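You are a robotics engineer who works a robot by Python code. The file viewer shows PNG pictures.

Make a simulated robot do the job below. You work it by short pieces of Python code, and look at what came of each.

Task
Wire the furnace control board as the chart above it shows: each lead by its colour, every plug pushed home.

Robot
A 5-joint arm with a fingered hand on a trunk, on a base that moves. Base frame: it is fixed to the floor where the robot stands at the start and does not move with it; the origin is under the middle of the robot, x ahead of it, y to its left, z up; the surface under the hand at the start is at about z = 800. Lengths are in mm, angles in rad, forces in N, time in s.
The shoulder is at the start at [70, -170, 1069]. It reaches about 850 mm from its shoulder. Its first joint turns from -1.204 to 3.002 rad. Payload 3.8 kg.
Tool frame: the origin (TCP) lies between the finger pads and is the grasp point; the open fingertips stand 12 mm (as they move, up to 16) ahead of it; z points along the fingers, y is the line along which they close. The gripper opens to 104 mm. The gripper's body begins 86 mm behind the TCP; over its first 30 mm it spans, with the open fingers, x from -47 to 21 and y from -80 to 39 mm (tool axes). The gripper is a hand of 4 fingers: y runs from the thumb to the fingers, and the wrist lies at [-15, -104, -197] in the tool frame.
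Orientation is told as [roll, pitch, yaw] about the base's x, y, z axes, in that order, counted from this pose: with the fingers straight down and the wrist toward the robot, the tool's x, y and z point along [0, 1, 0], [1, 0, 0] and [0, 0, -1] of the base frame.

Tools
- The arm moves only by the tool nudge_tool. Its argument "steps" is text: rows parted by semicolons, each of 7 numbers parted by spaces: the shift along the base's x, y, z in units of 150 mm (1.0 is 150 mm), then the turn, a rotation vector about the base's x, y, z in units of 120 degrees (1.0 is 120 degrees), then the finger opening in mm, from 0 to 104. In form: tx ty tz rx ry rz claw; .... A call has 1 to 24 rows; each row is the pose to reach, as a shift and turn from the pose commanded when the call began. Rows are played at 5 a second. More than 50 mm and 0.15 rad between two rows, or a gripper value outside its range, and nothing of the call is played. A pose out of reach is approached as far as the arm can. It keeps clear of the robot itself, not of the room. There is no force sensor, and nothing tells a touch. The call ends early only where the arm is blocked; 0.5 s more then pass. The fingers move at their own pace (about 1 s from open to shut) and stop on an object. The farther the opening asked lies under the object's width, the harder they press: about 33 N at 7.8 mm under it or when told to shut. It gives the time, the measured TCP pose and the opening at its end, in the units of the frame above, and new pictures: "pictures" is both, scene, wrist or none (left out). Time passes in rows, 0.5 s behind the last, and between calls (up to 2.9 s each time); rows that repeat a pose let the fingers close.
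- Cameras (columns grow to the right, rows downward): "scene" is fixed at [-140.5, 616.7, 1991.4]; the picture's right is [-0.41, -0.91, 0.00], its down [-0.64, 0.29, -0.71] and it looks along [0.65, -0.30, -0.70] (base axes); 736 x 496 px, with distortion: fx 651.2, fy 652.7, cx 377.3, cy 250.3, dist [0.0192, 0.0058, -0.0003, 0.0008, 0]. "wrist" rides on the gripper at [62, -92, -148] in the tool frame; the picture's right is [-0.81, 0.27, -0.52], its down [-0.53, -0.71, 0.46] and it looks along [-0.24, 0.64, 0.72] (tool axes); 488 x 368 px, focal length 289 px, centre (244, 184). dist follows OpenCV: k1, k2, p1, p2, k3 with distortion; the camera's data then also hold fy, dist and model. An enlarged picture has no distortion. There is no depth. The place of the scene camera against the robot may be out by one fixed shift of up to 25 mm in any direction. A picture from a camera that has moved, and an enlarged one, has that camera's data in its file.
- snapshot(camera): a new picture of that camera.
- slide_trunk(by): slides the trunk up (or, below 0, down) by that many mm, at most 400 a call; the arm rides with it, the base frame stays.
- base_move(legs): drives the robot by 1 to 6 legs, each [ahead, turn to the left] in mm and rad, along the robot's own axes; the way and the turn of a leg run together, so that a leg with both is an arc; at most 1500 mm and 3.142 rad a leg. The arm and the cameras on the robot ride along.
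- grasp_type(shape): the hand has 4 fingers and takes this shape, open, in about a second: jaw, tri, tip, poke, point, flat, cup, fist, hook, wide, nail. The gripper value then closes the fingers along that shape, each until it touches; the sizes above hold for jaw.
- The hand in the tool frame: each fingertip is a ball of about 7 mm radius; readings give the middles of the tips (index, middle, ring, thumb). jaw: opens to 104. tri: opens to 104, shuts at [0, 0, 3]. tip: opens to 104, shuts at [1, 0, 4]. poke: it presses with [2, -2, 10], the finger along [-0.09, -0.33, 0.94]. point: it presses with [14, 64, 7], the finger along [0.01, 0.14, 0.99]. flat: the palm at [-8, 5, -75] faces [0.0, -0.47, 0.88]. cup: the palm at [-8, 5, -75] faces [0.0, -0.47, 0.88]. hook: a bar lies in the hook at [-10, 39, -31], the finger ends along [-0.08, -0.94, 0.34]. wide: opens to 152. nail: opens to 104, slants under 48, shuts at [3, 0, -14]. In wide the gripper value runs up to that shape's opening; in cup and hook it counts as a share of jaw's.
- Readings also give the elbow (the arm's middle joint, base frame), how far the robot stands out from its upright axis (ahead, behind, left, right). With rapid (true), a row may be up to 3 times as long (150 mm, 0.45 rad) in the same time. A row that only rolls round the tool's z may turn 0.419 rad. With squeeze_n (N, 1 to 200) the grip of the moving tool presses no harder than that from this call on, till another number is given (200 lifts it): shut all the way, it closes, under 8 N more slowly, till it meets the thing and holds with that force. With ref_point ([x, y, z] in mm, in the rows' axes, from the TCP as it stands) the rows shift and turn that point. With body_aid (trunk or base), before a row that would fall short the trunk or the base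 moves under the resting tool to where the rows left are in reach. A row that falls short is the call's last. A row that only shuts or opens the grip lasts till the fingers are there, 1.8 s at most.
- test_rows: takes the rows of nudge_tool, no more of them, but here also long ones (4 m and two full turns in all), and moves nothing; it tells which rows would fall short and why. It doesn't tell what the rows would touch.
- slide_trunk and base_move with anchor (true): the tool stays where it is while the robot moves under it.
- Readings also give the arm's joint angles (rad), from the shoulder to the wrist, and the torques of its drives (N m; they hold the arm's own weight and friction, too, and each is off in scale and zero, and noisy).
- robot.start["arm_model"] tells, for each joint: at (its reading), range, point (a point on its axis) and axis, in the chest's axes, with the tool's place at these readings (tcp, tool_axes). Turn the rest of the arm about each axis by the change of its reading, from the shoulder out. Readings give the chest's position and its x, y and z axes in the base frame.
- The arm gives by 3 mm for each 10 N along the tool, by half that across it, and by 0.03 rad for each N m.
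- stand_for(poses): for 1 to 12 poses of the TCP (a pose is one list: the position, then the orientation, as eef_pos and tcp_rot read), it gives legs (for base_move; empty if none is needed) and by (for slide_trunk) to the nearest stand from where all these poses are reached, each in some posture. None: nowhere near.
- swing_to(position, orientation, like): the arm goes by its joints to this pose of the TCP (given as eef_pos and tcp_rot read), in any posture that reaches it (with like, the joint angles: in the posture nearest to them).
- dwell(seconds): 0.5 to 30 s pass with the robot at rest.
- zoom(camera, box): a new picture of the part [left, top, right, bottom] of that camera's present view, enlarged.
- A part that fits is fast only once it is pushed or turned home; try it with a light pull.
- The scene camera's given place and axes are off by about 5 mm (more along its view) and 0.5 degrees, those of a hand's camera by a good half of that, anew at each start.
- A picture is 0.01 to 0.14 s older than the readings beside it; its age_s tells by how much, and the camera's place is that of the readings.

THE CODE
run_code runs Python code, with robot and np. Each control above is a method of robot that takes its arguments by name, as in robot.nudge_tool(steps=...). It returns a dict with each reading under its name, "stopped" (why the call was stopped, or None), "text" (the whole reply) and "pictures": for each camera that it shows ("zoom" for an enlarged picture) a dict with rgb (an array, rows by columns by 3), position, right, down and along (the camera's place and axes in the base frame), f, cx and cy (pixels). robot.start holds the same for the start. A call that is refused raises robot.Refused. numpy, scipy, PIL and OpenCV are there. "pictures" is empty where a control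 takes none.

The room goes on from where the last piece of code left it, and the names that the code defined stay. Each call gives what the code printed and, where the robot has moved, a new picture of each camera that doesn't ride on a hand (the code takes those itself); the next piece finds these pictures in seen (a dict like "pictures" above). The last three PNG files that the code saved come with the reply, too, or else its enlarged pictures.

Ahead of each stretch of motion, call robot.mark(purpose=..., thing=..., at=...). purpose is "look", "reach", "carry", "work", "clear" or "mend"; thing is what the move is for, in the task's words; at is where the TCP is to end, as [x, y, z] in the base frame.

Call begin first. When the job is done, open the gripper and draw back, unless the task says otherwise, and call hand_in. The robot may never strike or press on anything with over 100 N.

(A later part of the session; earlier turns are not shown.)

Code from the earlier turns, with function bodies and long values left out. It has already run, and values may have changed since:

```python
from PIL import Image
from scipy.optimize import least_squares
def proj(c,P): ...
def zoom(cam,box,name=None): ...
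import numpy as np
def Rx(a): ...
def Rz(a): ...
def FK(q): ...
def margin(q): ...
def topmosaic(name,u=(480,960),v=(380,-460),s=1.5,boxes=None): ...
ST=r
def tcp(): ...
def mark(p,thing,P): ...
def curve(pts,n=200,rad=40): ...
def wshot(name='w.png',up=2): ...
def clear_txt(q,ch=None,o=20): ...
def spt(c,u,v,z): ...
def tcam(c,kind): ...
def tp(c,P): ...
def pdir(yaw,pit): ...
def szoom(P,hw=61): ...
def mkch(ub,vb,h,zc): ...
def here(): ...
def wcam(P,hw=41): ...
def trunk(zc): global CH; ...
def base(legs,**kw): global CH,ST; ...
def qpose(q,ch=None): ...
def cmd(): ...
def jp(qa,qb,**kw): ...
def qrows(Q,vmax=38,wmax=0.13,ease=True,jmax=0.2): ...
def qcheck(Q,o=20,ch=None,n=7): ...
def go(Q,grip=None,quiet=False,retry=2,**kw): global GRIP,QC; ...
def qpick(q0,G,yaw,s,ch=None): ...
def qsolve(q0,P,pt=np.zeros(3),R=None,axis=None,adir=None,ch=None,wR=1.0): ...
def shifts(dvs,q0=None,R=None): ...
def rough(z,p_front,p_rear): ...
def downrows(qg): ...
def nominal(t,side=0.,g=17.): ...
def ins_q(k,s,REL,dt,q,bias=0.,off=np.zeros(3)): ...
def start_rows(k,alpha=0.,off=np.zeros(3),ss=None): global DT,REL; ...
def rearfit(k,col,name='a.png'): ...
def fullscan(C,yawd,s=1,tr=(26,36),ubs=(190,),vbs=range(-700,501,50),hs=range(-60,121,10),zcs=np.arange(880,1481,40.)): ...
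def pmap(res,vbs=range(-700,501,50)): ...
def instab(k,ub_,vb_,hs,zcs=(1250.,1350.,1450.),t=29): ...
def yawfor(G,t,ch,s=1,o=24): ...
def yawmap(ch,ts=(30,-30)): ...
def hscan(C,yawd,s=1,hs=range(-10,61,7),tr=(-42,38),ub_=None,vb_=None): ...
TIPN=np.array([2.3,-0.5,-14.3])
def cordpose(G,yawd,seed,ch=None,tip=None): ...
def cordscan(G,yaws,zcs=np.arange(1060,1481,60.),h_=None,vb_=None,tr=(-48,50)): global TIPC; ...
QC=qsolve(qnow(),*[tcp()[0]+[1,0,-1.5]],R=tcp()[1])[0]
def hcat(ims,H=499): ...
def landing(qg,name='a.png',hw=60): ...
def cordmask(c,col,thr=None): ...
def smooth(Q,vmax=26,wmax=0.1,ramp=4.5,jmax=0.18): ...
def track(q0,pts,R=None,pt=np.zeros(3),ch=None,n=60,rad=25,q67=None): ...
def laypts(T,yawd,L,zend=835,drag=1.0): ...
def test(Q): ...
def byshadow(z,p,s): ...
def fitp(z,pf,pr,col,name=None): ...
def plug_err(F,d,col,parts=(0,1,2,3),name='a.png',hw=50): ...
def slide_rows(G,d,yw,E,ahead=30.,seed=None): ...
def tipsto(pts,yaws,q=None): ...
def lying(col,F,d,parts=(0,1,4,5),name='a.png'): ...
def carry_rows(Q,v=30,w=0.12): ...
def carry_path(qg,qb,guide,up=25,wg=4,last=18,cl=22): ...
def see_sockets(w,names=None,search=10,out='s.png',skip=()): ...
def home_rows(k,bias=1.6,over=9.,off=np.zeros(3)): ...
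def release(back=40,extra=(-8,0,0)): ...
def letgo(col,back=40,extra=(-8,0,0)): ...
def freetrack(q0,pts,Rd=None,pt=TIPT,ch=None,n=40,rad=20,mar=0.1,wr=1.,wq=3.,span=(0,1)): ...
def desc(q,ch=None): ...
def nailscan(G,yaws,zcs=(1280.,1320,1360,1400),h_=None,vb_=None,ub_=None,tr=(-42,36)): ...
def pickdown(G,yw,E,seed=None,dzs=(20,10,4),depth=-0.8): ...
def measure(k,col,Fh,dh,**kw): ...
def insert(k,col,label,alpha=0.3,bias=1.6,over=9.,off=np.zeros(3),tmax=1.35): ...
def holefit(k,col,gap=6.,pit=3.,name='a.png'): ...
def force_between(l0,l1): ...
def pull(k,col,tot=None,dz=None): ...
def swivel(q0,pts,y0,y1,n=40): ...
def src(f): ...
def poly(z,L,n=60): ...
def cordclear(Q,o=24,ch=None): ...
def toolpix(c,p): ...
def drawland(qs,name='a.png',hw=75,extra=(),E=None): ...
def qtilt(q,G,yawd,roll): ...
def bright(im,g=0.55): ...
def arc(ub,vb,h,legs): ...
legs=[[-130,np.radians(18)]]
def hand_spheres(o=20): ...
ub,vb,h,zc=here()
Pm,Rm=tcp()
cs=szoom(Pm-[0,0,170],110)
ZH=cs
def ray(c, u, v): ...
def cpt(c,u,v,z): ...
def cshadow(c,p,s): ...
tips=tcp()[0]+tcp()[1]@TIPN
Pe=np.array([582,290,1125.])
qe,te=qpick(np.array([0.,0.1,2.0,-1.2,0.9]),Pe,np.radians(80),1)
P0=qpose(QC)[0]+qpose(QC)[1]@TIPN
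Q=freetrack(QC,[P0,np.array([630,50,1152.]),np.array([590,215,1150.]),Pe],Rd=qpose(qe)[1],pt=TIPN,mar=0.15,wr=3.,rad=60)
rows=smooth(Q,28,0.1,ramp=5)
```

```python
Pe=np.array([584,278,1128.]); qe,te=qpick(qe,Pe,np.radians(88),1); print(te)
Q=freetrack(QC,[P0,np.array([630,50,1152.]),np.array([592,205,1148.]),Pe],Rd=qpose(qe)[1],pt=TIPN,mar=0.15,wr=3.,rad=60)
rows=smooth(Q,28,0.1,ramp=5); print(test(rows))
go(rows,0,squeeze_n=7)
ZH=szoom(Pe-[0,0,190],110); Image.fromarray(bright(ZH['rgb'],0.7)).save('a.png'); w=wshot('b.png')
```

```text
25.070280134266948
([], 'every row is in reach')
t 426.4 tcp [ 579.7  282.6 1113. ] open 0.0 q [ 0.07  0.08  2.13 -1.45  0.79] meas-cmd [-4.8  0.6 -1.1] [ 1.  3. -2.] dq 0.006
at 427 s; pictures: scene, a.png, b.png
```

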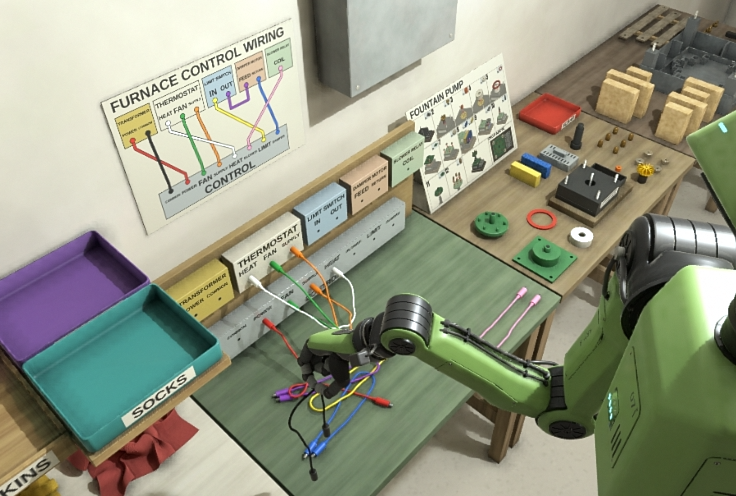

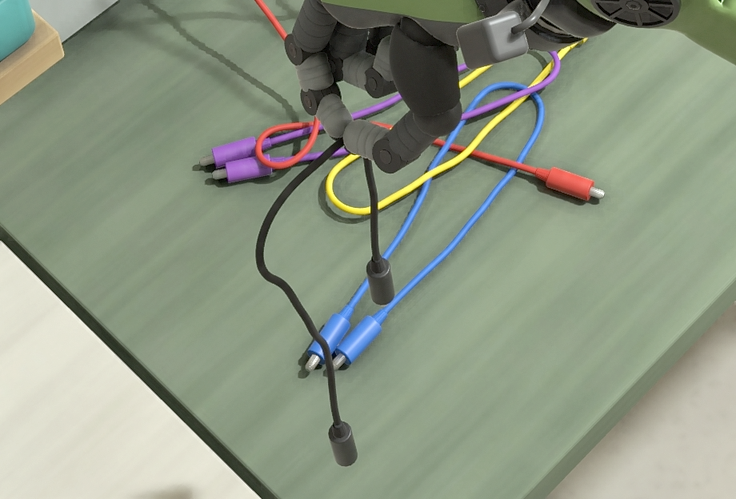

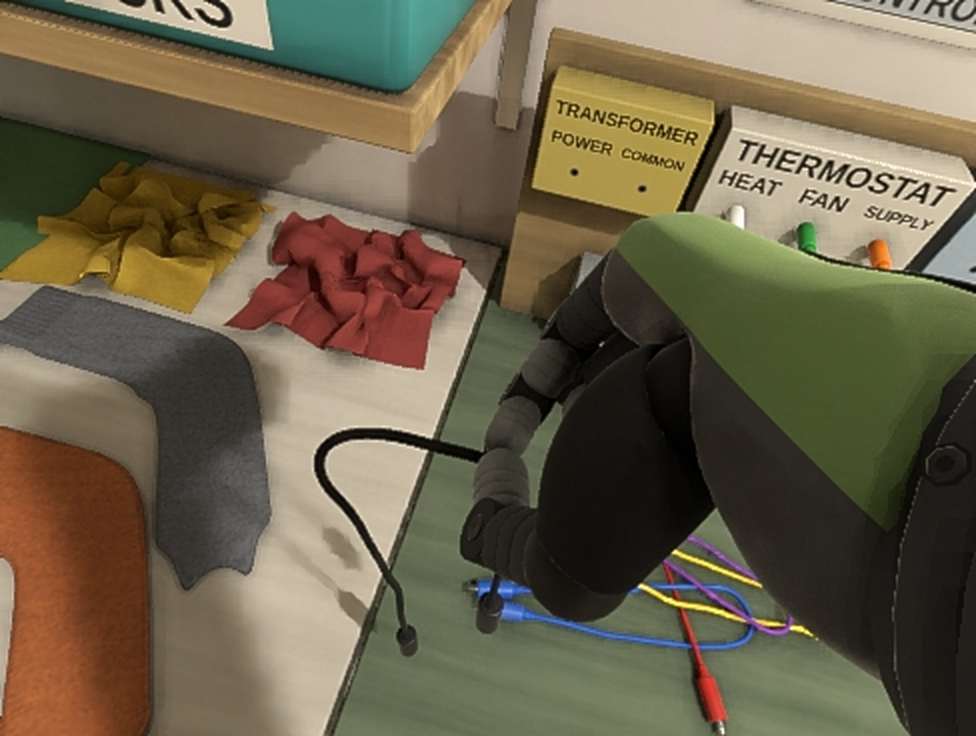

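```python
def tri(c1,p1,c2,p2,X0):
    r=least_squares(lambda X:np.r_[(np.array(tp(c1,X))-p1)/c1['f']*np.linalg.norm(X-c1['o']),(np.array(tp(c2,X))-p2)/c2['f']*np.linalg.norm(X-c2['o'])],np.array(X0,float)); return r.x.round(0),np.abs(r.fun).max().round(1)
cw=tcam(w,'w'); tips=tcp()[0]+tcp()[1]@TIPN; print(tips.round(0))
print('long front',tri(ZH,(346,458),cw,(408/2,648/2),[590,310,850]))
print('short front',tri(ZH,(383,297),cw,(487/2,625/2),[590,260,990]))
```

```text
[ 579.  279. 1127.]
long front (array([587., 308., 829.]), np.float64(4.3))
short front (array([585., 265., 950.]), np.float64(0.4))
at 427 s; pictures: none, as the robot has not moved
```

```python
pts=[np.array(p,float) for p in [(584,278,1128),(583,272,1108),(581,245,1096),(577,220,1080),(570,195,1052),(560,170,1015),(554,154,988),(556,116,976),(562,82,958),(570,52,934),(580,12,884),(585,-18,836)]]
qe,te=qpick(np.array([-0.3,0.5,1.3,-0.5,0.8]),pts[-1],np.radians(88),1); print(te)
pts[0]=qpose(QC)[0]+qpose(QC)[1]@TIPN
Q=freetrack(QC,pts,Rd=qpose(qe)[1],pt=TIPN,mar=0.15,wr=3.,rad=12,n=70); print(desc(Q[-1]),margin(Q).min()); qcheck(Q,o=5)
rows=smooth(Q,22,0.1,ramp=3); print(len(rows),test(rows))
mark('carry','black lead',qpose(rows[-1])[0])
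go(rows,0,squeeze_n=7)
ZH=szoom(np.array([580,140,810.]),110); Image.fromarray(bright(ZH['rgb'],0.7)).save('a.png'); w=wshot('b.png')
```

```text
0.6180897248666122
[585. -20. 822.] xaz 87 t 0 ytilt -1 q [-0.24  0.47  1.26 -0.54  0.84] 0.2553986616225678
margins [0.8  0.26 0.39 0.56 2.05] clear {'table': (28, 0)} path [(584, 281, 1114), (579, 231, 1071), (564, 181, 1015), (555, 135, 967), (565, 68, 933), (577, 21, 883), (585, -20, 821)]
23 ([], 'every row is in reach')
t 432.4 tcp [580.4 -18.6 819. ] open 0.0 q [-0.24  0.47  1.27 -0.54  0.84] meas-cmd [-4.8  1.6 -2.7] [5. 3. 1.] dq 0.004
at 433 s; pictures: scene, a.png, b.png
```

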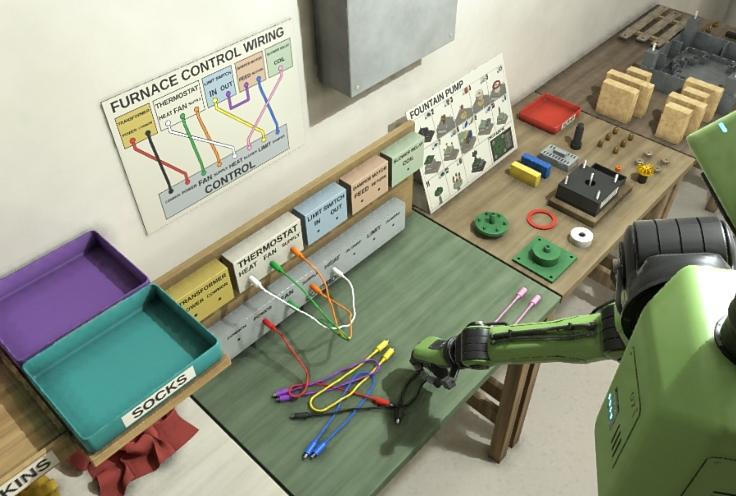

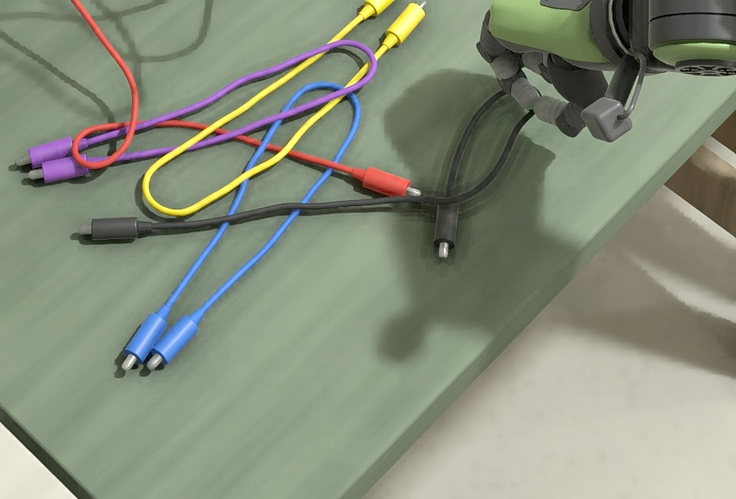

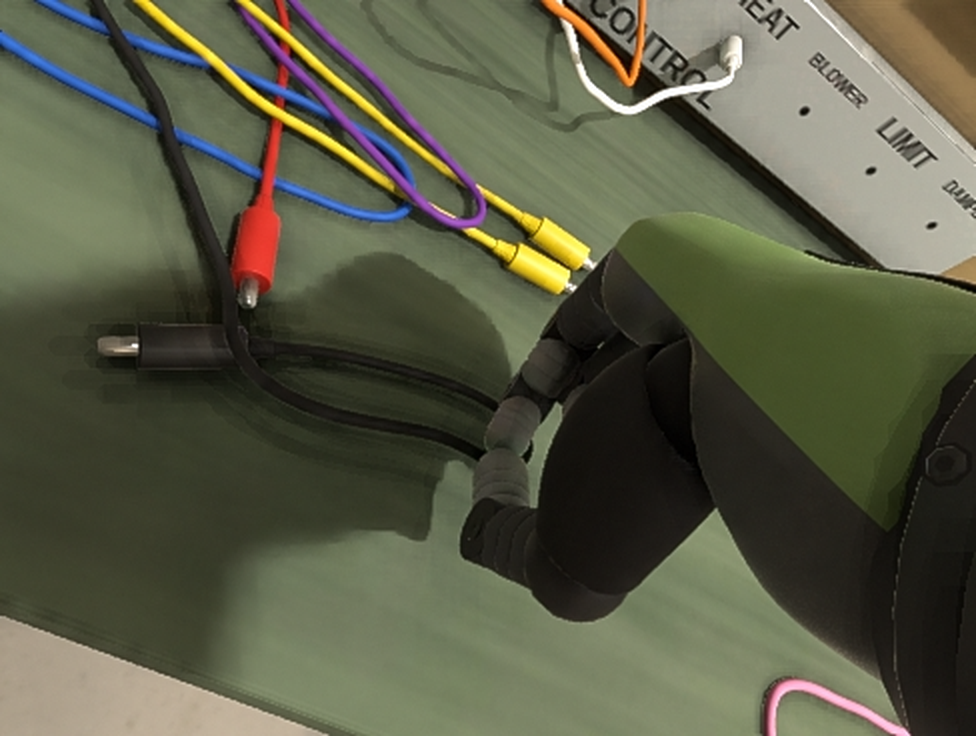

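```python
im=topmosaic('top.png',u=(480,960),v=(360,-200),s=2.0)
z=zoom('scene',[275,385,415,450]); Image.fromarray(bright(z['rgb'],0.7)).save('a.png'); ZK=z
```

```text
at 433 s; pictures: top.png, a.png
```

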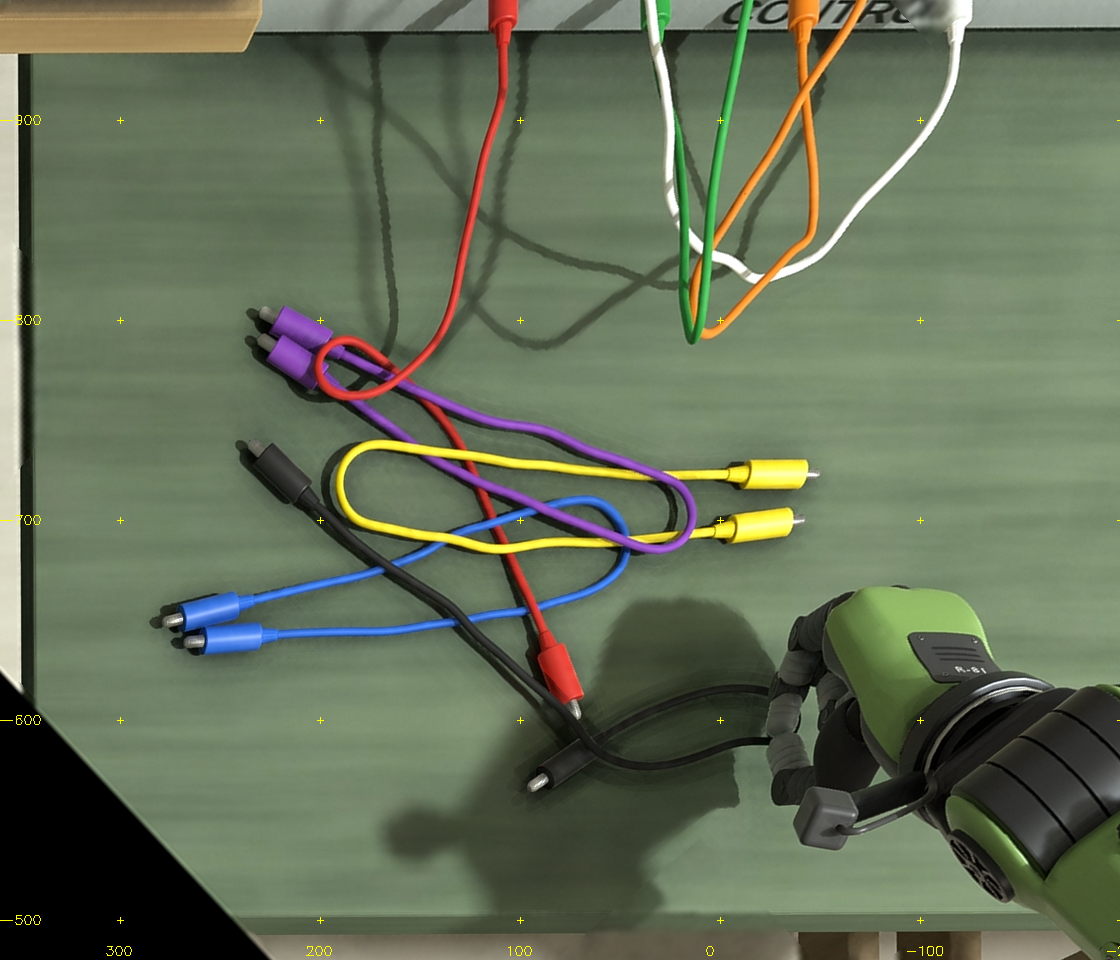

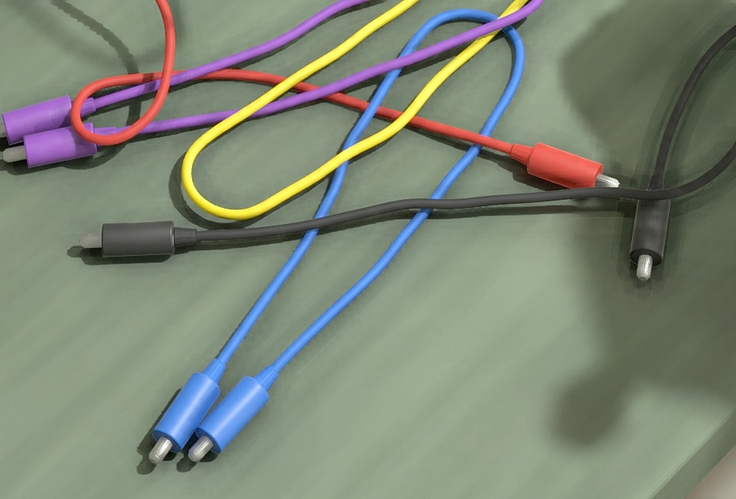

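```python
rows=shifts([[-2,-8,-3],[-6,-22,-7],[-10,-37,-10],[-12,-45,-12]]); qr=rows[-1]
up=shifts([[0,0,8],[2,4,25],[6,14,50]],qr)
go(rows,0,squeeze_n=7,quiet=True)
mark('clear','black lead',qpose(up[-1])[0])
go([qr,qr]+up,24)
im=topmosaic('top.png',u=(480,960),v=(360,-200),s=2.0)
```

```text
t 436.2 tcp [573.5 -51.5 857.9] open 24.0 q [-0.38  0.58  1.45 -0.61  0.97] meas-cmd [-5.7 -0.2 -1.8] [-4.  9. -2.] dq 0.008
at 436 s; pictures: scene, top.png
```

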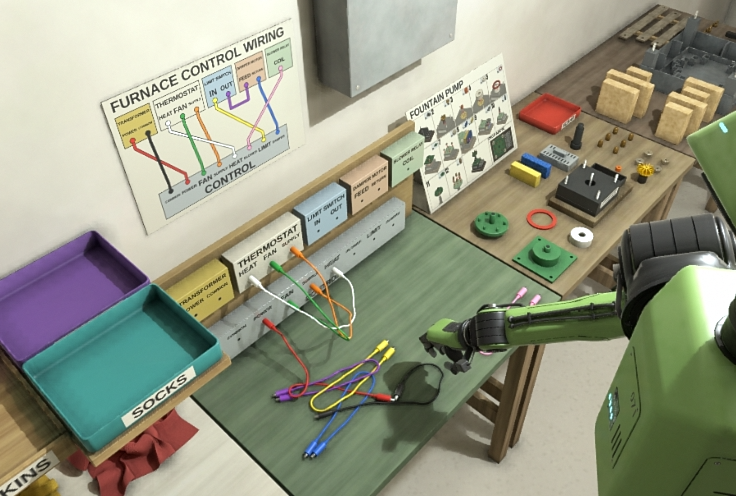

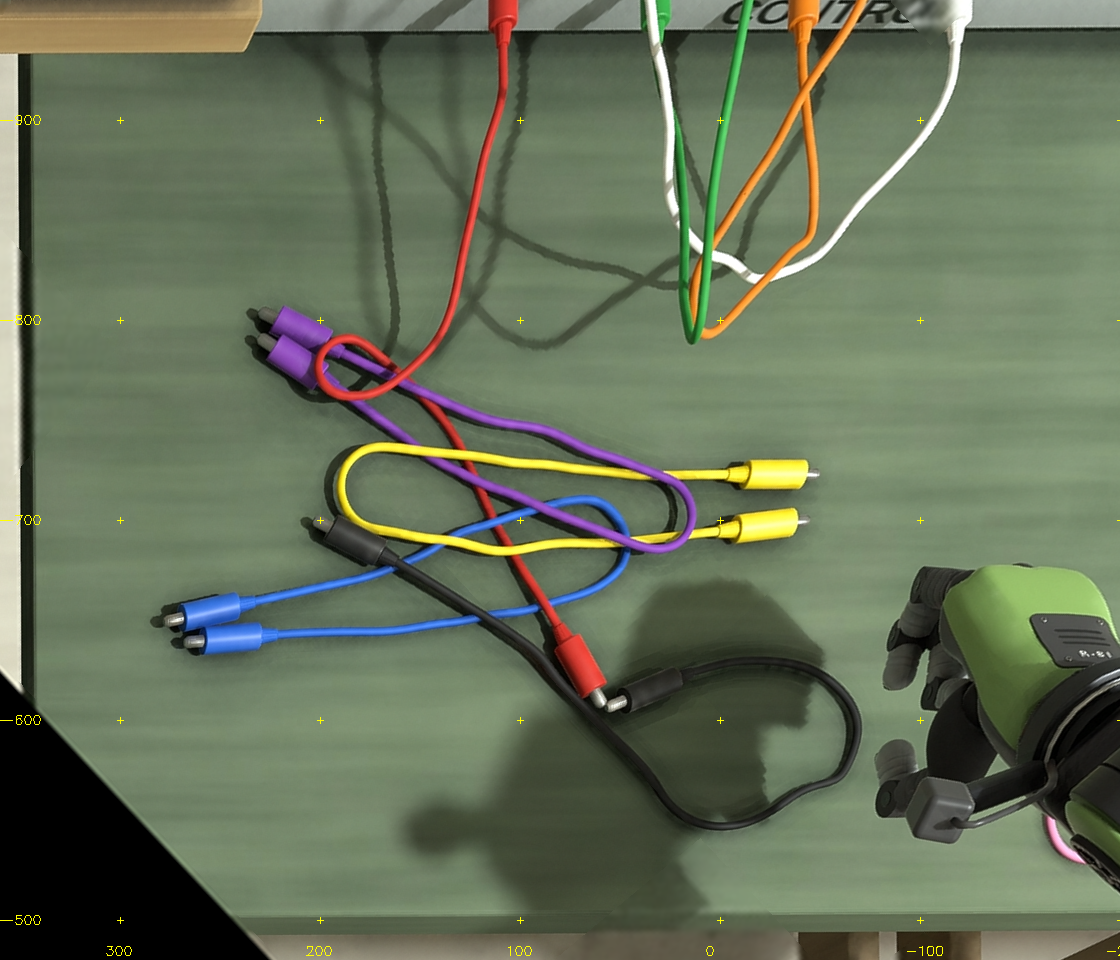

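```python
for vb_ in (60.,-10.):
    print('vb',vb_)
    for k in ['cBLOWER','cLIMIT','cDAMPER','IN','OUT','FEED','RETURN','COIL']: instab(k,182.,vb_,(4,14,24),zcs=(1250.,1320,1400.))
    yawmap(mkch(182.,vb_,np.radians(14),1320.),ts=(35,10,-35))
print('here'); yawmap(mkch(ub,vb,h,1380.),ts=(35,20,0,-38))
```

```text
vb 60.0
cBLOWER  h4: r33 z1250 m0.33 v6 | h14: r26 z1250 m0.50 v6 | h24: r20 z1320 m0.65 v5
cLIMIT   h4: r28 z1250 m0.42 v6 | h14: r20 z1250 m0.60 v5 | h24: r11 z1250 m0.61 v-6
cDAMPER  h4: r23 z1250 m0.32 v6 | h14: r15 z1250 m0.57 v5 | h24: r5 z1250 m0.71 v-17
IN       h4: r42 z1400 m0.17 v7 | h14: r35 z1320 m0.35 v6 | h24: r27 z1400 m0.49 v6
OUT      h4: r37 z1250 m0.27 v7 | h14: r30 z1400 m0.44 v6 | h24: r22 z1400 m0.50 v5
FEED     h4: r30 z1320 m0.39 v6 | h14: r23 z1400 m0.55 v6 | h24: r14 z1400 m0.56 v5
RETURN   h4: r26 z1320 m0.46 v6 | h14: r19 z1400 m0.64 v6 | h24: r9 z1400 m0.63 v3
COIL     h14: r9 z1320 m0.65 v5 | h24: r-3 z1320 m0.62 v-23
              300        200        100          0       -100       -200       -300       -400
u850:      -/  -/  -      -/  -/  -     68/ 94/  -     59/ 81/137     49/ 67/127     39/ 53/116     28/ 38/105      -/  -/ 94 
u750:      -/  -/  -      -/  -/  -     71/ 98/  -     61/ 84/139     52/ 68/129     43/ 52/119     33/ 31/107      -/  -/ 93 
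u650:      -/  -/  -      -/  -/  -      -/  -/  -     64/ 87/142     57/ 72/133     53/ 56/126     51/ 30/122      -/  -/117 
u560:      -/  -/  -      -/  -/  -      -/  -/  -     66/ 90/  -     64/ 79/139     69/ 70/141     75/ 77/156      -/ 38/156 
vb -10.0
cBLOWER  h4: r39 z1320 m0.23 v7 | h14: r32 z1250 m0.40 v6 | h24: r26 z1320 m0.56 v6
cLIMIT   h4: r33 z1250 m0.33 v7 | h14: r26 z1250 m0.51 v6 | h24: r20 z1320 m0.66 v5
cDAMPER  h4: r28 z1250 m0.43 v6 | h14: r20 z1250 m0.61 v6 | h24: r10 z1250 m0.61 v0
IN       h14: r41 z1320 m0.25 v7 | h24: r34 z1400 m0.43 v6
OUT      h4: r43 z1400 m0.16 v7 | h14: r36 z1320 m0.35 v7 | h24: r29 z1400 m0.48 v6
FEED     h4: r36 z1320 m0.29 v7 | h14: r29 z1400 m0.45 v6 | h24: r21 z1400 m0.50 v6
RETURN   h4: r31 z1320 m0.37 v7 | h14: r24 z1400 m0.54 v6 | h24: r15 z1400 m0.55 v5
COIL     h14: r16 z1400 m0.60 v6 | h24: r6 z1400 m0.70 v3
              300        200        100          0       -100       -200       -300       -400
u850:      -/  -/  -      -/  -/  -      -/  -/  -     65/ 90/144     56/ 77/134     46/ 63/124     36/ 48/113      -/  -/102 
u750:      -/  -/  -      -/  -/  -      -/  -/  -     68/ 94/  -     58/ 79/136     49/ 64/126     40/ 46/115      -/  -/103 
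u650:      -/  -/  -      -/  -/  -      -/  -/  -     70/  -/  -     62/ 83/139     56/ 68/131     52/ 50/125      -/  -/121 
u560:      -/  -/  -      -/  -/  -      -/  -/  -      -/  -/  -     65/ 87/141     65/ 76/138     72/ 69/145      -/  -/158 
here
              300        200        100          0       -100       -200       -300       -400
u850:      -/  -/  -/  -      -/  -/  -/  -      -/  -/  -/  -      -/  -/  -/  -      -/  -/  -/  -      -/  -/  -/  -      -/  -/  -/  -      -/  -/  -/  - 
u750:     76/  -/  -/156     68/ 77/100/149     60/ 66/ 87/141     52/ 54/ 71/132     44/ 40/ 53/124     33/ 23/  -/113      -/  -/  -/  -      -/  -/  -/  - 
u650:     81/ 93/118/161     74/ 83/106/154     67/ 73/ 92/147     63/ 62/ 77/142     59/ 51/ 52/139     54/ 25/  -/136     39/  -/  -/124      -/  -/  -/  - 
u560:     85/ 98/125/165     79/ 89/113/159     75/ 81/101/154     74/ 75/ 90/153     76/ 75/ 78/158     74/ 76/  -/159      -/ 17/  -/150    -22/  -/  -/  -
at 436 s; pictures: none, as the robot has not moved
```

```python
ZY=zoom('scene',[296,380,356,425]); Image.fromarray(bright(ZY['rgb'],0.7)).save('a.png')
ch3=mkch(ub,vb,h,1380.)
GY=np.array([724,189,812.]); qy,ty=qpick(np.array([0.25,0.2,0.98,-0.35,-0.68]),GY,np.radians(150),1,ch3); print(desc(qy,ch3),ty,margin(qy),cordclear(qy,22,ch3),clear_txt(qy,ch3,22))
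Ry=qpose(qy,ch3)[1]; nT=Ry.T@pdir(np.radians(-90),0); zT=Ry.T@np.array([0,0,1.]); print(nT.round(2),zT.round(2))
def laysearch(P,nT,zT,ch,yaws=(70,85,100,115,130),pitch=(-10,),seeds=None):
    for y in yaws:
        for p in pitch:
            best=[]
            for s in seeds or [[-0.3,0.9,1.3,-0.8,1.6],[-0.3,0.6,1.2,0.,1.8],[-0.6,1.2,1.3,-0.8,2.2],[0,0.7,1.2,-1.3,1.5]]:
                q,e=qsolve(np.array(s),np.array(P,float),pt=TIPN,axis=nT,adir=pdir(np.radians(y),np.radians(p)),ch=ch)
                if e<0.5 and margin(q)>0.05 and not any(np.abs(q-b).max()<0.05 for b in best): best.append(q)
            for q in best:
                R=qpose(q,ch)[1]; print(f'  y{y} p{p}: up {np.degrees(np.arccos((R@zT)[2])):.0f} m{margin(q):.2f}',desc(q,ch),{k:v[0] for k,v in clear_txt(q,ch,5).items() if k in('table','parts')})
for P in [(640,-290,845),(700,-290,845)]:
    print(P); laysearch(P,nT,zT,ch3)
```

```text
[734. 184. 802.] xaz 150 t -39 ytilt -0 q [ 0.23  0.22  1.08 -0.42 -0.67] -39.2278156976031 0.39052444549027254 {'white': (149, 0), 'orange': (123, 0), 'green': (118, 0)} {'table': (4, 0)}
[-0.39 -0.87  0.32] [-0.63 -0.   -0.77]
(640, -290, 845)
Traceback (most recent call last):
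  File "code231", line 15, in <module>
    print(P); laysearch(P,nT,zT,ch3)
              ~~~~~~~~~^^^^^^^^^^^^^
  File "code231", line 10, in laysearch
    q,e=qsolve(np.array(s),np.array(P,float),pt=TIPN,axis=nT,adir=pdir(np.radians(y),np.radians(p)),ch=ch)
        ~~~~~~^^^^^^^^^^^^^^^^^^^^^^^^^^^^^^^^^^^^^^^^^^^^^^^^^^^^^^^^^^^^^^^^^^^^^^^^^^^^^^^^^^^^^^^^^^^^
  File "code83", line 11, in qsolve
    r=res(q+I5,w); J=(r[1:]-r[0]).T/1e-5; c0=r[0]@r[0]
  File "code83", line 7, in res
    p,Rq,_,_=FK(Q); return np.c_[p+Rq@pt-Pc_,(200*(Rq@axis-ad)) if axis is not None else w*(Rq-Rd).reshape(-1,9)]
             ~~^^^
TypeError: 'numpy.ndarray' object is not callable
at 436 s; pictures: a.png
```

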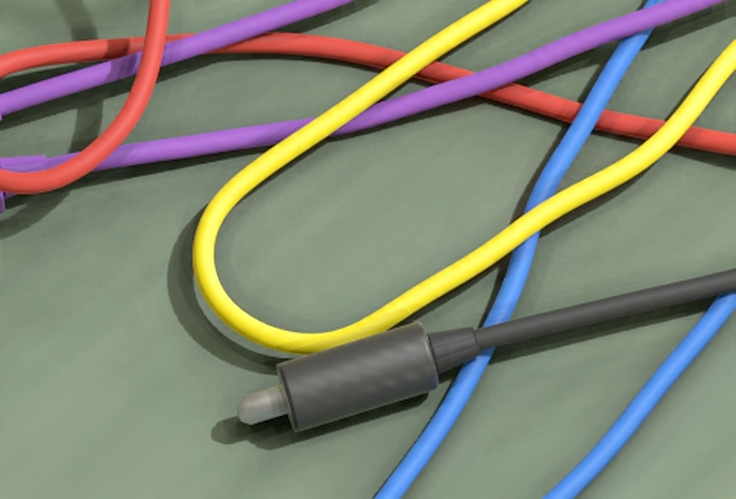

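```python
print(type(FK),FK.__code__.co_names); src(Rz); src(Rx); 
import gc,types
cands=[o for o in gc.get_objects() if isinstance(o,types.FunctionType) and o.__name__=='Ry']; print(cands)
print(Rz(np.array([0.1,0.2])).shape, Rx(0.3))
```

```text
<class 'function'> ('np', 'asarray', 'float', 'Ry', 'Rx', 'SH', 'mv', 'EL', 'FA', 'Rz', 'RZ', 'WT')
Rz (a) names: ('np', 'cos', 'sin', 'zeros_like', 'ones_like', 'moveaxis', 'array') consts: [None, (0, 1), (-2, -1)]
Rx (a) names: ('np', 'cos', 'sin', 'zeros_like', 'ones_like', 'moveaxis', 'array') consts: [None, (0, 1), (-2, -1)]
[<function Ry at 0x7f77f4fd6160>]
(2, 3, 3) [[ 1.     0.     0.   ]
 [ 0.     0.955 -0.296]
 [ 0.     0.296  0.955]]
at 436 s; pictures: none, as the robot has not moved
```

```python
Ry=cands[0]; print(Ry(0.3).round(3)); print(desc(QC),cmd()[0].round(1))
FUNS={k:v for k,v in globals().items() if isinstance(v,types.FunctionType)}; print(sorted(FUNS))
for P in [(640,-290,845),(700,-290,845)]:
    print(P); laysearch(P,nT,zT,ch3)
```

```text
[[ 0.955  0.     0.296]
 [ 0.     1.     0.   ]
 [-0.296  0.     0.955]]
[579. -51. 860.] xaz 87 t -1 ytilt 1 q [-0.37  0.58  1.45 -0.6   0.97] [579.3 -51.3 859.7]
['FK', 'IK', 'R2rpy', 'Rx', 'Ry', 'Rz', 'T', 'T2W', 'W2T', 'anyins', 'anypick', 'arc', 'base', 'best', 'blob', 'body_pts', 'boxes', 'bright', 'byshadow', 'calibrate', 'camR', 'camat', 'carry_path', 'carry_rows', 'check', 'chest', 'chest_read', 'cl', 'clear', 'clear_txt', 'cmd', 'contour', 'cordclear', 'cordmask', 'cordpose', 'cordscan', 'corr', 'cpt', 'cshadow', 'curve', 'dark', 'dense', 'desc', 'descend', 'downrows', 'drawland', 'edges', 'err', 'ex', 'feas_map', 'fitp', 'fitplug', 'fitplug2', 'fixS', 'fixW', 'fk', 'flat', 'fm', 'force_between', 'free_q', 'freetrack', 'fromC', 'fullscan', 'go', 'grab',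 'hand_spheres', 'hcat', 'here', 'holefit', 'home_rows', 'hscan', 'hulls', 'ik', 'inhand', 'ins_q', 'insert', 'inssols', 'instab', 'jp', 'jplan', 'landing', 'laypts', 'laysearch', 'least_squares', 'letgo', 'line_rows', 'look', 'lying', 'margin', 'mark', 'measure', 'mkch', 'mv', 'nailscan', 'near', 'nominal', 'nrm', 'onplane', 'overlay', 'pdir', 'pickR', 'pickdown', 'picksols', 'play', 'plug_err', 'plugness', 'plugpose', 'pmap', 'pn', 'poly', 'pose_fix', 'pose_for', 'proj', 'project', 'pull', 'push_rows', 'qcheck', 'qcmd', 'qdown', 'qins', 'qline', 'qnow', 'qpick', 'qplug', 'qpose', 'qrows', 'qsolve', 'qtilt', 'qto', 'ray', 'rearfit', 'rel_cmd', 'release', 'release_rows', 'report', 'resample', 'resid', 'rod', 'rough', 'rpy2R', 'rv', 'scan', 'seat', 'see_sockets', 'shift_rows', 'shifts', 'show', 'showins', 'slide_rows', 'smooth', 'sock_from', 'sols', 'solve_pos', 'splev', 'splprep', 'spt', 'src', 'sstep', 'standsearch', 'start_rows', 'steps_of', 'strip', 'swivel', 'szoom', 'tableplug', 'tb', 'tcam', 'tcp', 'test', 'tipsto', 'toC', 'to_rows', 'toolR', 'toolpix', 'topmosaic', 'topview', 'tp', 'tplane', 'track', 'tray', 'tri', 'true_err', 'trunk', 'upd', 'via_q', 'vis', 'wcam', 'wpt', 'wshot', 'wzoom', 'yawfor', 'yawmap', 'yawrange', 'zoom', 'zoom2']
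(640, -290, 845)
  y115 p-10: up 87 m0.19 [ 647. -283.  834.] xaz 3 t 44 ytilt -20 q [-0.54  0.93  0.94  0.    2.82] {'table': 25}
(700, -290, 845)
  y85 p-10: up 89 m0.05 [ 710. -288.  835.] xaz -28 t 46 ytilt -20 q [-0.23  0.84  0.92 -0.51  2.95] {'table': 22}
  y100 p-10: up 92 m0.19 [ 709. -285.  835.] xaz -13 t 48 ytilt -20 q [-0.26  0.86  0.79 -0.15  2.81] {'table': 20}
at 436 s; pictures: none, as the robot has not moved
```

```python
qh=qsolve(qy,qpose(qy,ch3)[0]+[0,0,26],R=qpose(qy,ch3)[1],ch=ch3)[0]
Q=jp(QC,qh,guide=[np.array([640,60,915.])],wg=1,o=24,cl=30); qcheck(Q,o=24); print(cordclear(Q)); rows=qrows(Q,36,0.14); print(len(rows),test(rows))
mark('reach','yellow lead',qpose(qy,ch3)[0])
if go(rows,22): trunk(1380.)
print(here(),desc(QC))
cw=wcam(GY,60); cs=szoom(GY,35); Image.fromarray(hcat([bright(cw['rgb'],0.7),bright(cs['rgb'],0.7)])).save('a.png'); print(cw['rgb'].shape,cs['rgb'].shape)
```

```text
margins [0.78 0.4  1.   1.35 2.03] clear {'table': (65, 1)} path [(579, -51, 859), (601, -12, 877), (625, 27, 894), (649, 66, 907), (677, 105, 916), (704, 144, 923), (733, 184, 929)]
{'white': (134, 142), 'orange': (92, 59), 'green': (82, 65)}
11 ([], 'every row is in reach')
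t 438.9 tcp [729.1 184.  929.9] open 22.0 q [ 0.2   0.23  1.22 -0.53 -0.65] meas-cmd [-4.5 -0.   0.2] [2. 3. 1.] dq 0.009
t 440.6 stopped: None | tcp [727.82 183.78 828.  ] open 22.0 | q [ 0.194  0.229  1.223 -0.539 -0.651] | chest [  64.243  147.006 1380.   ] h 32.51
(np.float64(64.24273038836968), np.float64(147.00558354105888), 0.5674293485640076, np.float64(1379.3)) [734. 184. 828.] xaz 150 t -39 ytilt -0 q [ 0.2   0.23  1.21 -0.53 -0.65]
(368, 488, 3) (499, 736, 3)
at 441 s; pictures: scene, a.png
```

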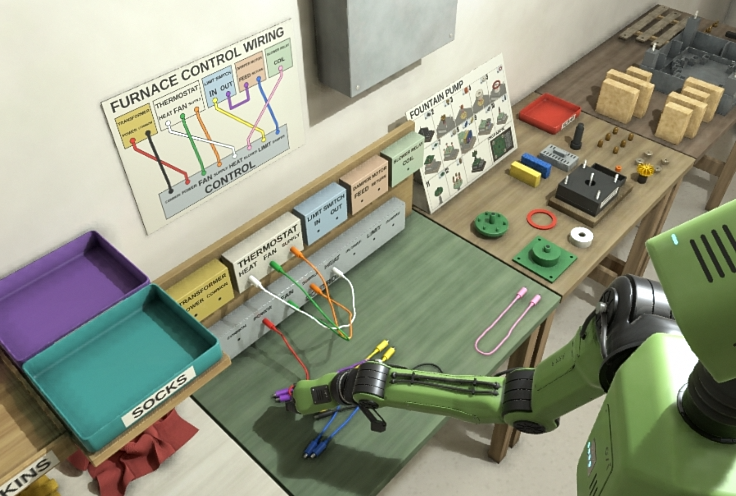

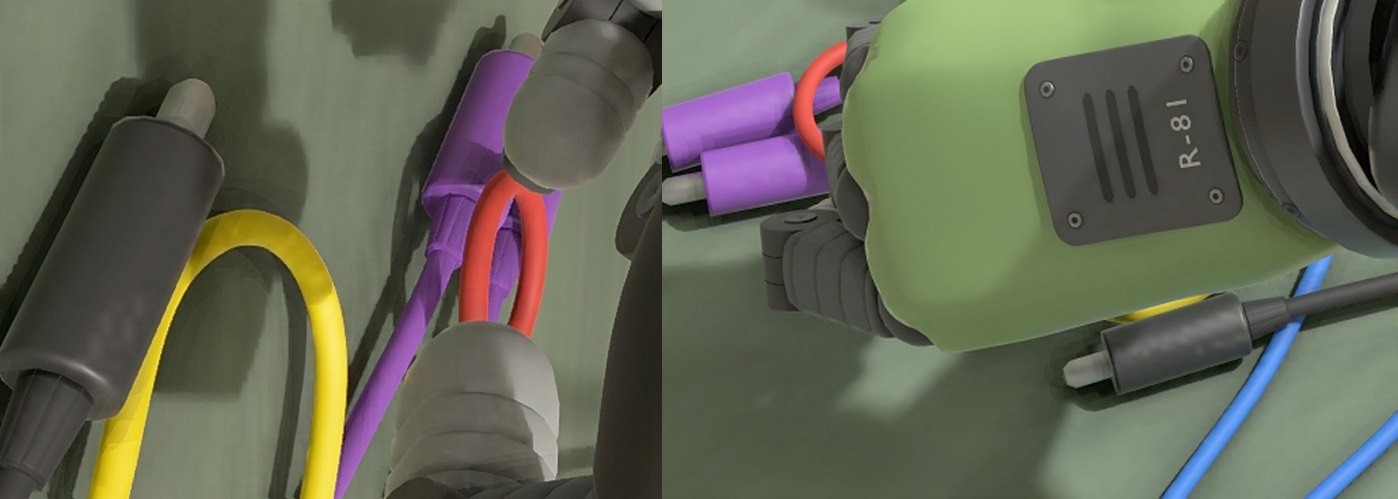

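```python
Fk,dk,_=fitp(ZY,(283,397),(432,355),'black'); print(Fk.round(1),np.degrees(np.arctan2(dk[1],dk[0])).round(1))
E=plug_err(Fk,dk,'black',name='b.png',hw=70); ee=E-(tcp()[0]-cmd()[0])
sp=np.array([(300,135),(250,172),(218,205),(205,240),(206,275),(225,315),(265,338),(310,343)],float)
wp=curve(np.c_[np.array([(318,490),(326,420),(329,350),(318,295),(290,245),(250,228),(215,238),(185,270),(160,320),(130,410),(110,490)])/1.356,np.zeros(11)],300,8)[:,:2]
for p in sp:
    zs=np.arange(802,825,0.25); P=[spt(ZY,*p,z_) for z_ in zs]; dd=[np.linalg.norm(wp-np.array(tp(cw,X-ee)),axis=1).min() for X in P]
    i=int(np.argmin(dd)); print(p,P[i].round(1),round(dd[i],1),'range',zs[np.array(dd)<5][[0,-1]] if min(dd)<5 else None)
```

```text
Traceback (most recent call last):
  File "code24", line 40, in spt
    def spt(c,u,v,z): return W2T(onplane(fixS(c),u,v,z))
                                 ~~~~~~~^^^^^^^^^^^^^^^
  File "code3", line 25, in onplane
    o,d=ray(c,u,v); return o+d*(val-o[ax])/d[ax]
        ~~~^^^^^^^
  File "code223", line 5, in ray
    P=np.r_[least_squares(f,[700.,0]).x,800.5]; return c['o'],(P-c['o'])/np.linalg.norm(P-c['o'])
            ~~~~~~~~~~~~~^^^^^^^^^^^^
  File "code223", line 4, in <lambda>
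    f=lambda X:np.array(tp(c,np.r_[X,800.5]))-[u,v]
                        ~~^^^^^^^^^^^^^^^^^^
KeyError: 'o'
at 441 s; pictures: none, as the robot has not moved
```

```python
cands=[o for o in gc.get_objects() if isinstance(o,types.FunctionType) and o.__name__ in('ray','tri','poly','arc','bright')]
print([(c.__name__,c.__code__.co_filename) for c in cands])
tcray=ray
old=[c for c in cands if c.__name__=='ray' and c.__code__.co_filename!='code223']
if old: ray=old[0]
def cpt(c,u,v,z):
    o,d=tcray(c,u,v); return o+d*(z-o[2])/d[2]
print(ray.__code__.co_filename); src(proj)
```

```text
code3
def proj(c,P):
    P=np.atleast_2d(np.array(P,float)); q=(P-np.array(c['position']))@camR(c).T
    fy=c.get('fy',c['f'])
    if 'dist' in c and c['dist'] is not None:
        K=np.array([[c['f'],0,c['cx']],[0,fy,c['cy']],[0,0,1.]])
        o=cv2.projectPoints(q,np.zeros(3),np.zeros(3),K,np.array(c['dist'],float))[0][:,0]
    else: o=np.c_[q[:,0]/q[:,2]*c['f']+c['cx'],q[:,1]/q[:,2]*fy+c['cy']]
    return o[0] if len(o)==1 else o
at 441 s; pictures: none, as the robot has not moved
```

```python
tri2=tri; tri=[c for c in cands if c.__name__=='tri' and c.__code__.co_filename=='code3'][0]
FUNS={k:v for k,v in globals().items() if isinstance(v,types.FunctionType)}
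Fk,dk,_=fitp(ZY,(283,397),(432,355),'black'); print(Fk.round(1),np.degrees(np.arctan2(dk[1],dk[0])).round(1))
E=plug_err(Fk,dk,'black',name='b.png',hw=70); ee=E-(tcp()[0]-cmd()[0])
sp=np.array([(300,135),(250,172),(218,205),(205,240),(206,275),(225,315),(265,338),(310,343)],float)
wp=curve(np.c_[np.array([(318,490),(326,420),(329,350),(318,295),(290,245),(250,228),(215,238),(185,270),(160,320),(130,410),(110,490)])/1.356,np.zeros(11)],300,8)[:,:2]
for p in sp:
    zs=np.arange(802,825,0.25); P=[spt(ZY,*p,z_) for z_ in zs]; dd=[np.linalg.norm(wp-np.array(tp(cw,X-ee)),axis=1).min() for X in P]
    i=int(np.argmin(dd)); print(p,P[i].round(1),round(dd[i],1),'range',zs[np.array(dd)<5][[0,-1]] if min(dd)<5 else None)
```

```text
F [695.857 195.687 807.652] yaw,pitch [63.   0.1] [] sd [0.13 0.09 0.16] [0.4 0.5] n [50] rms 0.59
[695.9 195.7 807.7] 63.0
F [695.323 195.469 807.691] yaw,pitch [63.3  0.1] [] sd [0.17 0.07 0.14] [0.6 0.5] n [53] rms 0.74
reading error [ 0.5  0.3 -0. ] true-cmd [-5.4  0.   0.3]
[300. 135.] [733.1 156.3 812.8] 36.7 range None
[250. 172.] [736.8 166.4 807.5] 0.3 range [806.25 808.5 ]
[218. 205.] [736.  175.5 807.2] 0.7 range [806.25 808.5 ]
[205. 240.] [731.8 182.6 807.8] 0.6 range [806.5  808.75]
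[206. 275.] [726.3 187.4 807.2] 0.5 range [806.25 808.25]
[225. 315.] [718.2 190.2 805.5] 0.6 range [803.5 806.5]
[265. 338.] [709.1 188.4 805.5] 4.5 range [804.75 806.75]
[310. 343.] [696.4 187.7 817. ] 0.1 range [807.5 819. ]
at 441 s; pictures: b.png
```

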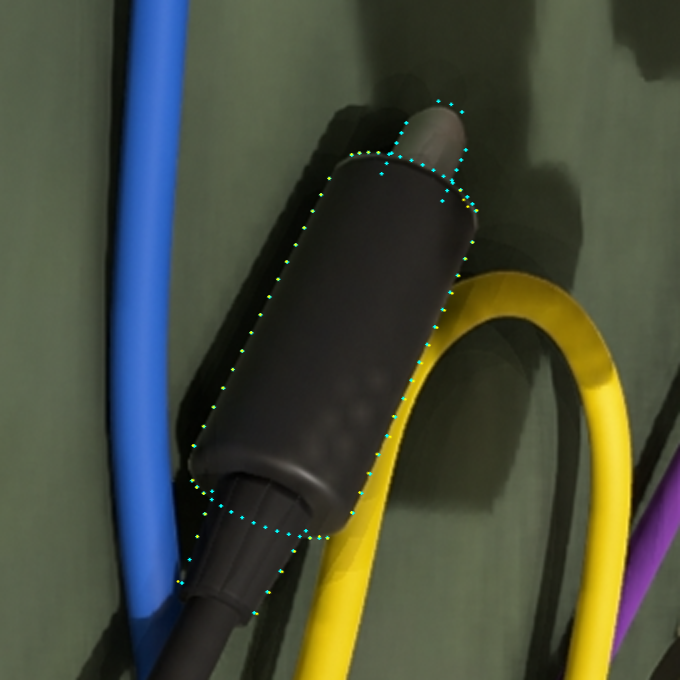

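```python
rows,t=pickdown(np.array([726,187.5,808.3]),np.radians(150),E,dzs=(16,7,2),depth=-0.5)
go(rows,22,quiet=True); go([QC]*3,0,squeeze_n=7); print(np.round(ST['fingertips'],1)[[0,3]],(tcp()[0]+tcp()[1]@TIPN).round(1))
mark('carry','yellow lead',np.array([640,-290,835.]))
go(shifts([[0,0,6],[0,0,15],[-1,-1,27],[-2,-3,42]]),0,squeeze_n=7)
Pm,Rm=tcp(); c=wcam(Pm+Rm@TIPN,70); cs=szoom(Pm-[0,90,20],70)
Image.fromarray(hcat([bright(c['rgb'],0.7),bright(cs['rgb'],0.7)])).save('a.png'); print(np.round(ST['fingertips'],1)[[0,3]]); w=wshot('b.png')
```

```text
pick t -39.7
t 443.8 tcp [735.9 182.3 799.9] open 0.0 q [ 0.24  0.22  1.04 -0.4  -0.67] meas-cmd [-5.2 -0.2  1.6] [1. 1. 0.] dq 0.025
[[  4.1   4.5 -12.4]
 [  2.5 -10.4 -13.9]] [726.2 187.3 809.4]
t 445.2 tcp [735.3 178.8 841.9] open 0.0 q [ 0.19  0.24  1.26 -0.57 -0.65] meas-cmd [-3.8 -0.6  1.6] [-2. -1.  3.] dq 0.017
[[  4.9   3.4 -13.4]
 [  3.1  -9.7 -15. ]]
at 445 s; pictures: scene, a.png, b.png
```

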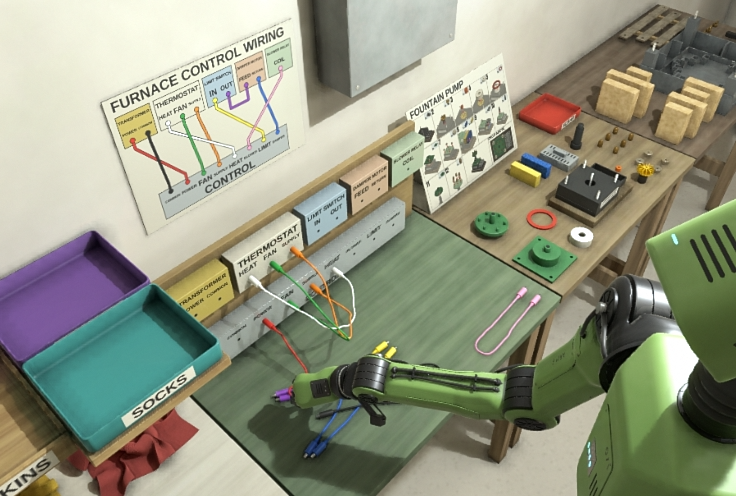

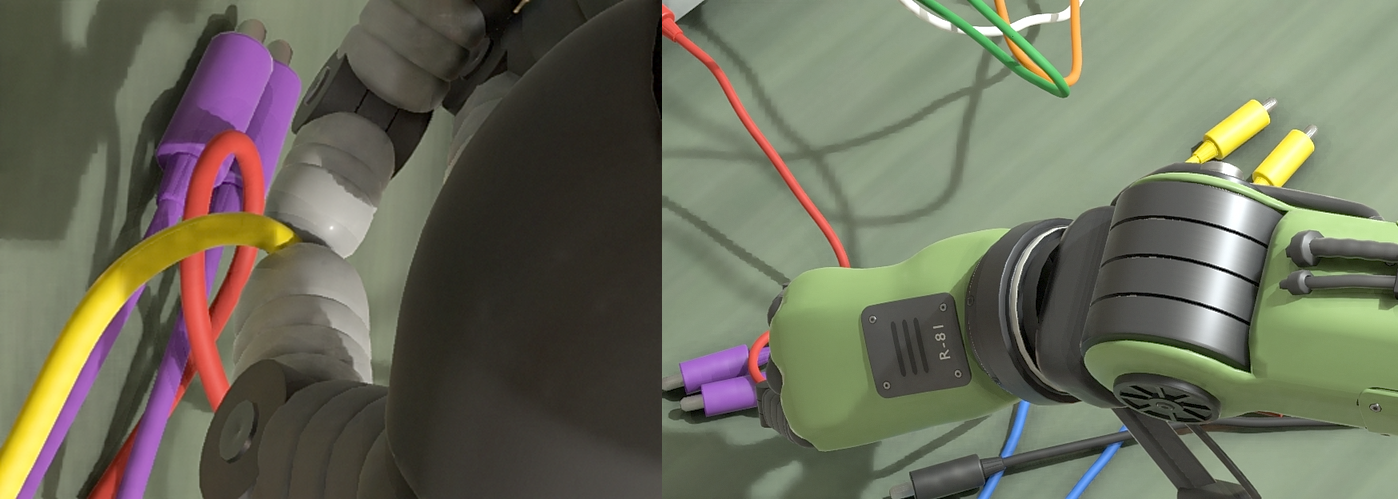

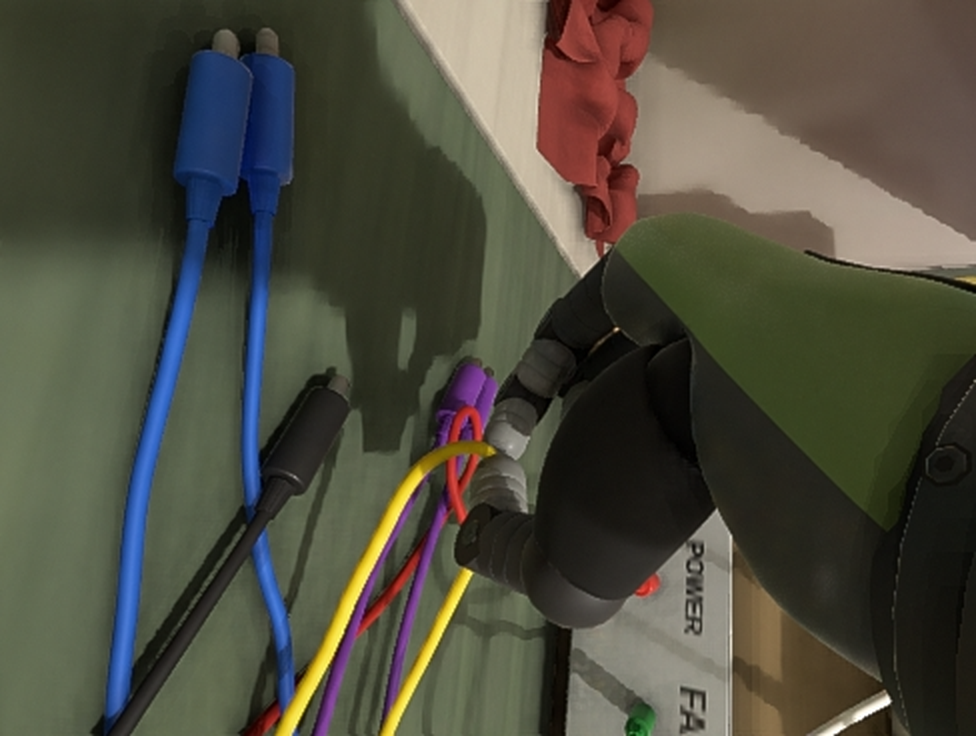

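```python
P0=qpose(QC)[0]+qpose(QC)[1]@TIPN
pts=[P0]+[np.array(p,float) for p in [(718,160,925),(708,110,1000),(702,60,1050),(698,30,1090)]]
Q=freetrack(QC,pts,pt=TIPN,mar=0.2,rad=40); print(desc(Q[-1]),margin(Q).min(),cordclear(Q[::4],0)); rows=smooth(Q,24,0.1,ramp=3); print(len(rows),test(rows))
go(rows,0,squeeze_n=8)
ZH=szoom(np.array([700,40,900.]),110); Image.fromarray(bright(ZH['rgb'],0.7)).save('a.png'); w=wshot('b.png')
```

```text
[ 708.   22. 1084.] xaz 146 t -57 ytilt -4 q [-0.12  0.87  2.14 -1.22 -0.2 ] 0.3727369024701983 {'white': (131, 3), 'orange': (100, 2), 'green': (91, 2)}
16 ([], 'every row is in reach')
t 448.8 tcp [ 703.4   21.8 1084. ] open 0.0 q [-0.13  0.88  2.15 -1.22 -0.19] meas-cmd [-4.8  0.2 -0.1] [ 6. -1. -1.] dq 0.016
at 449 s; pictures: scene, a.png, b.png
```

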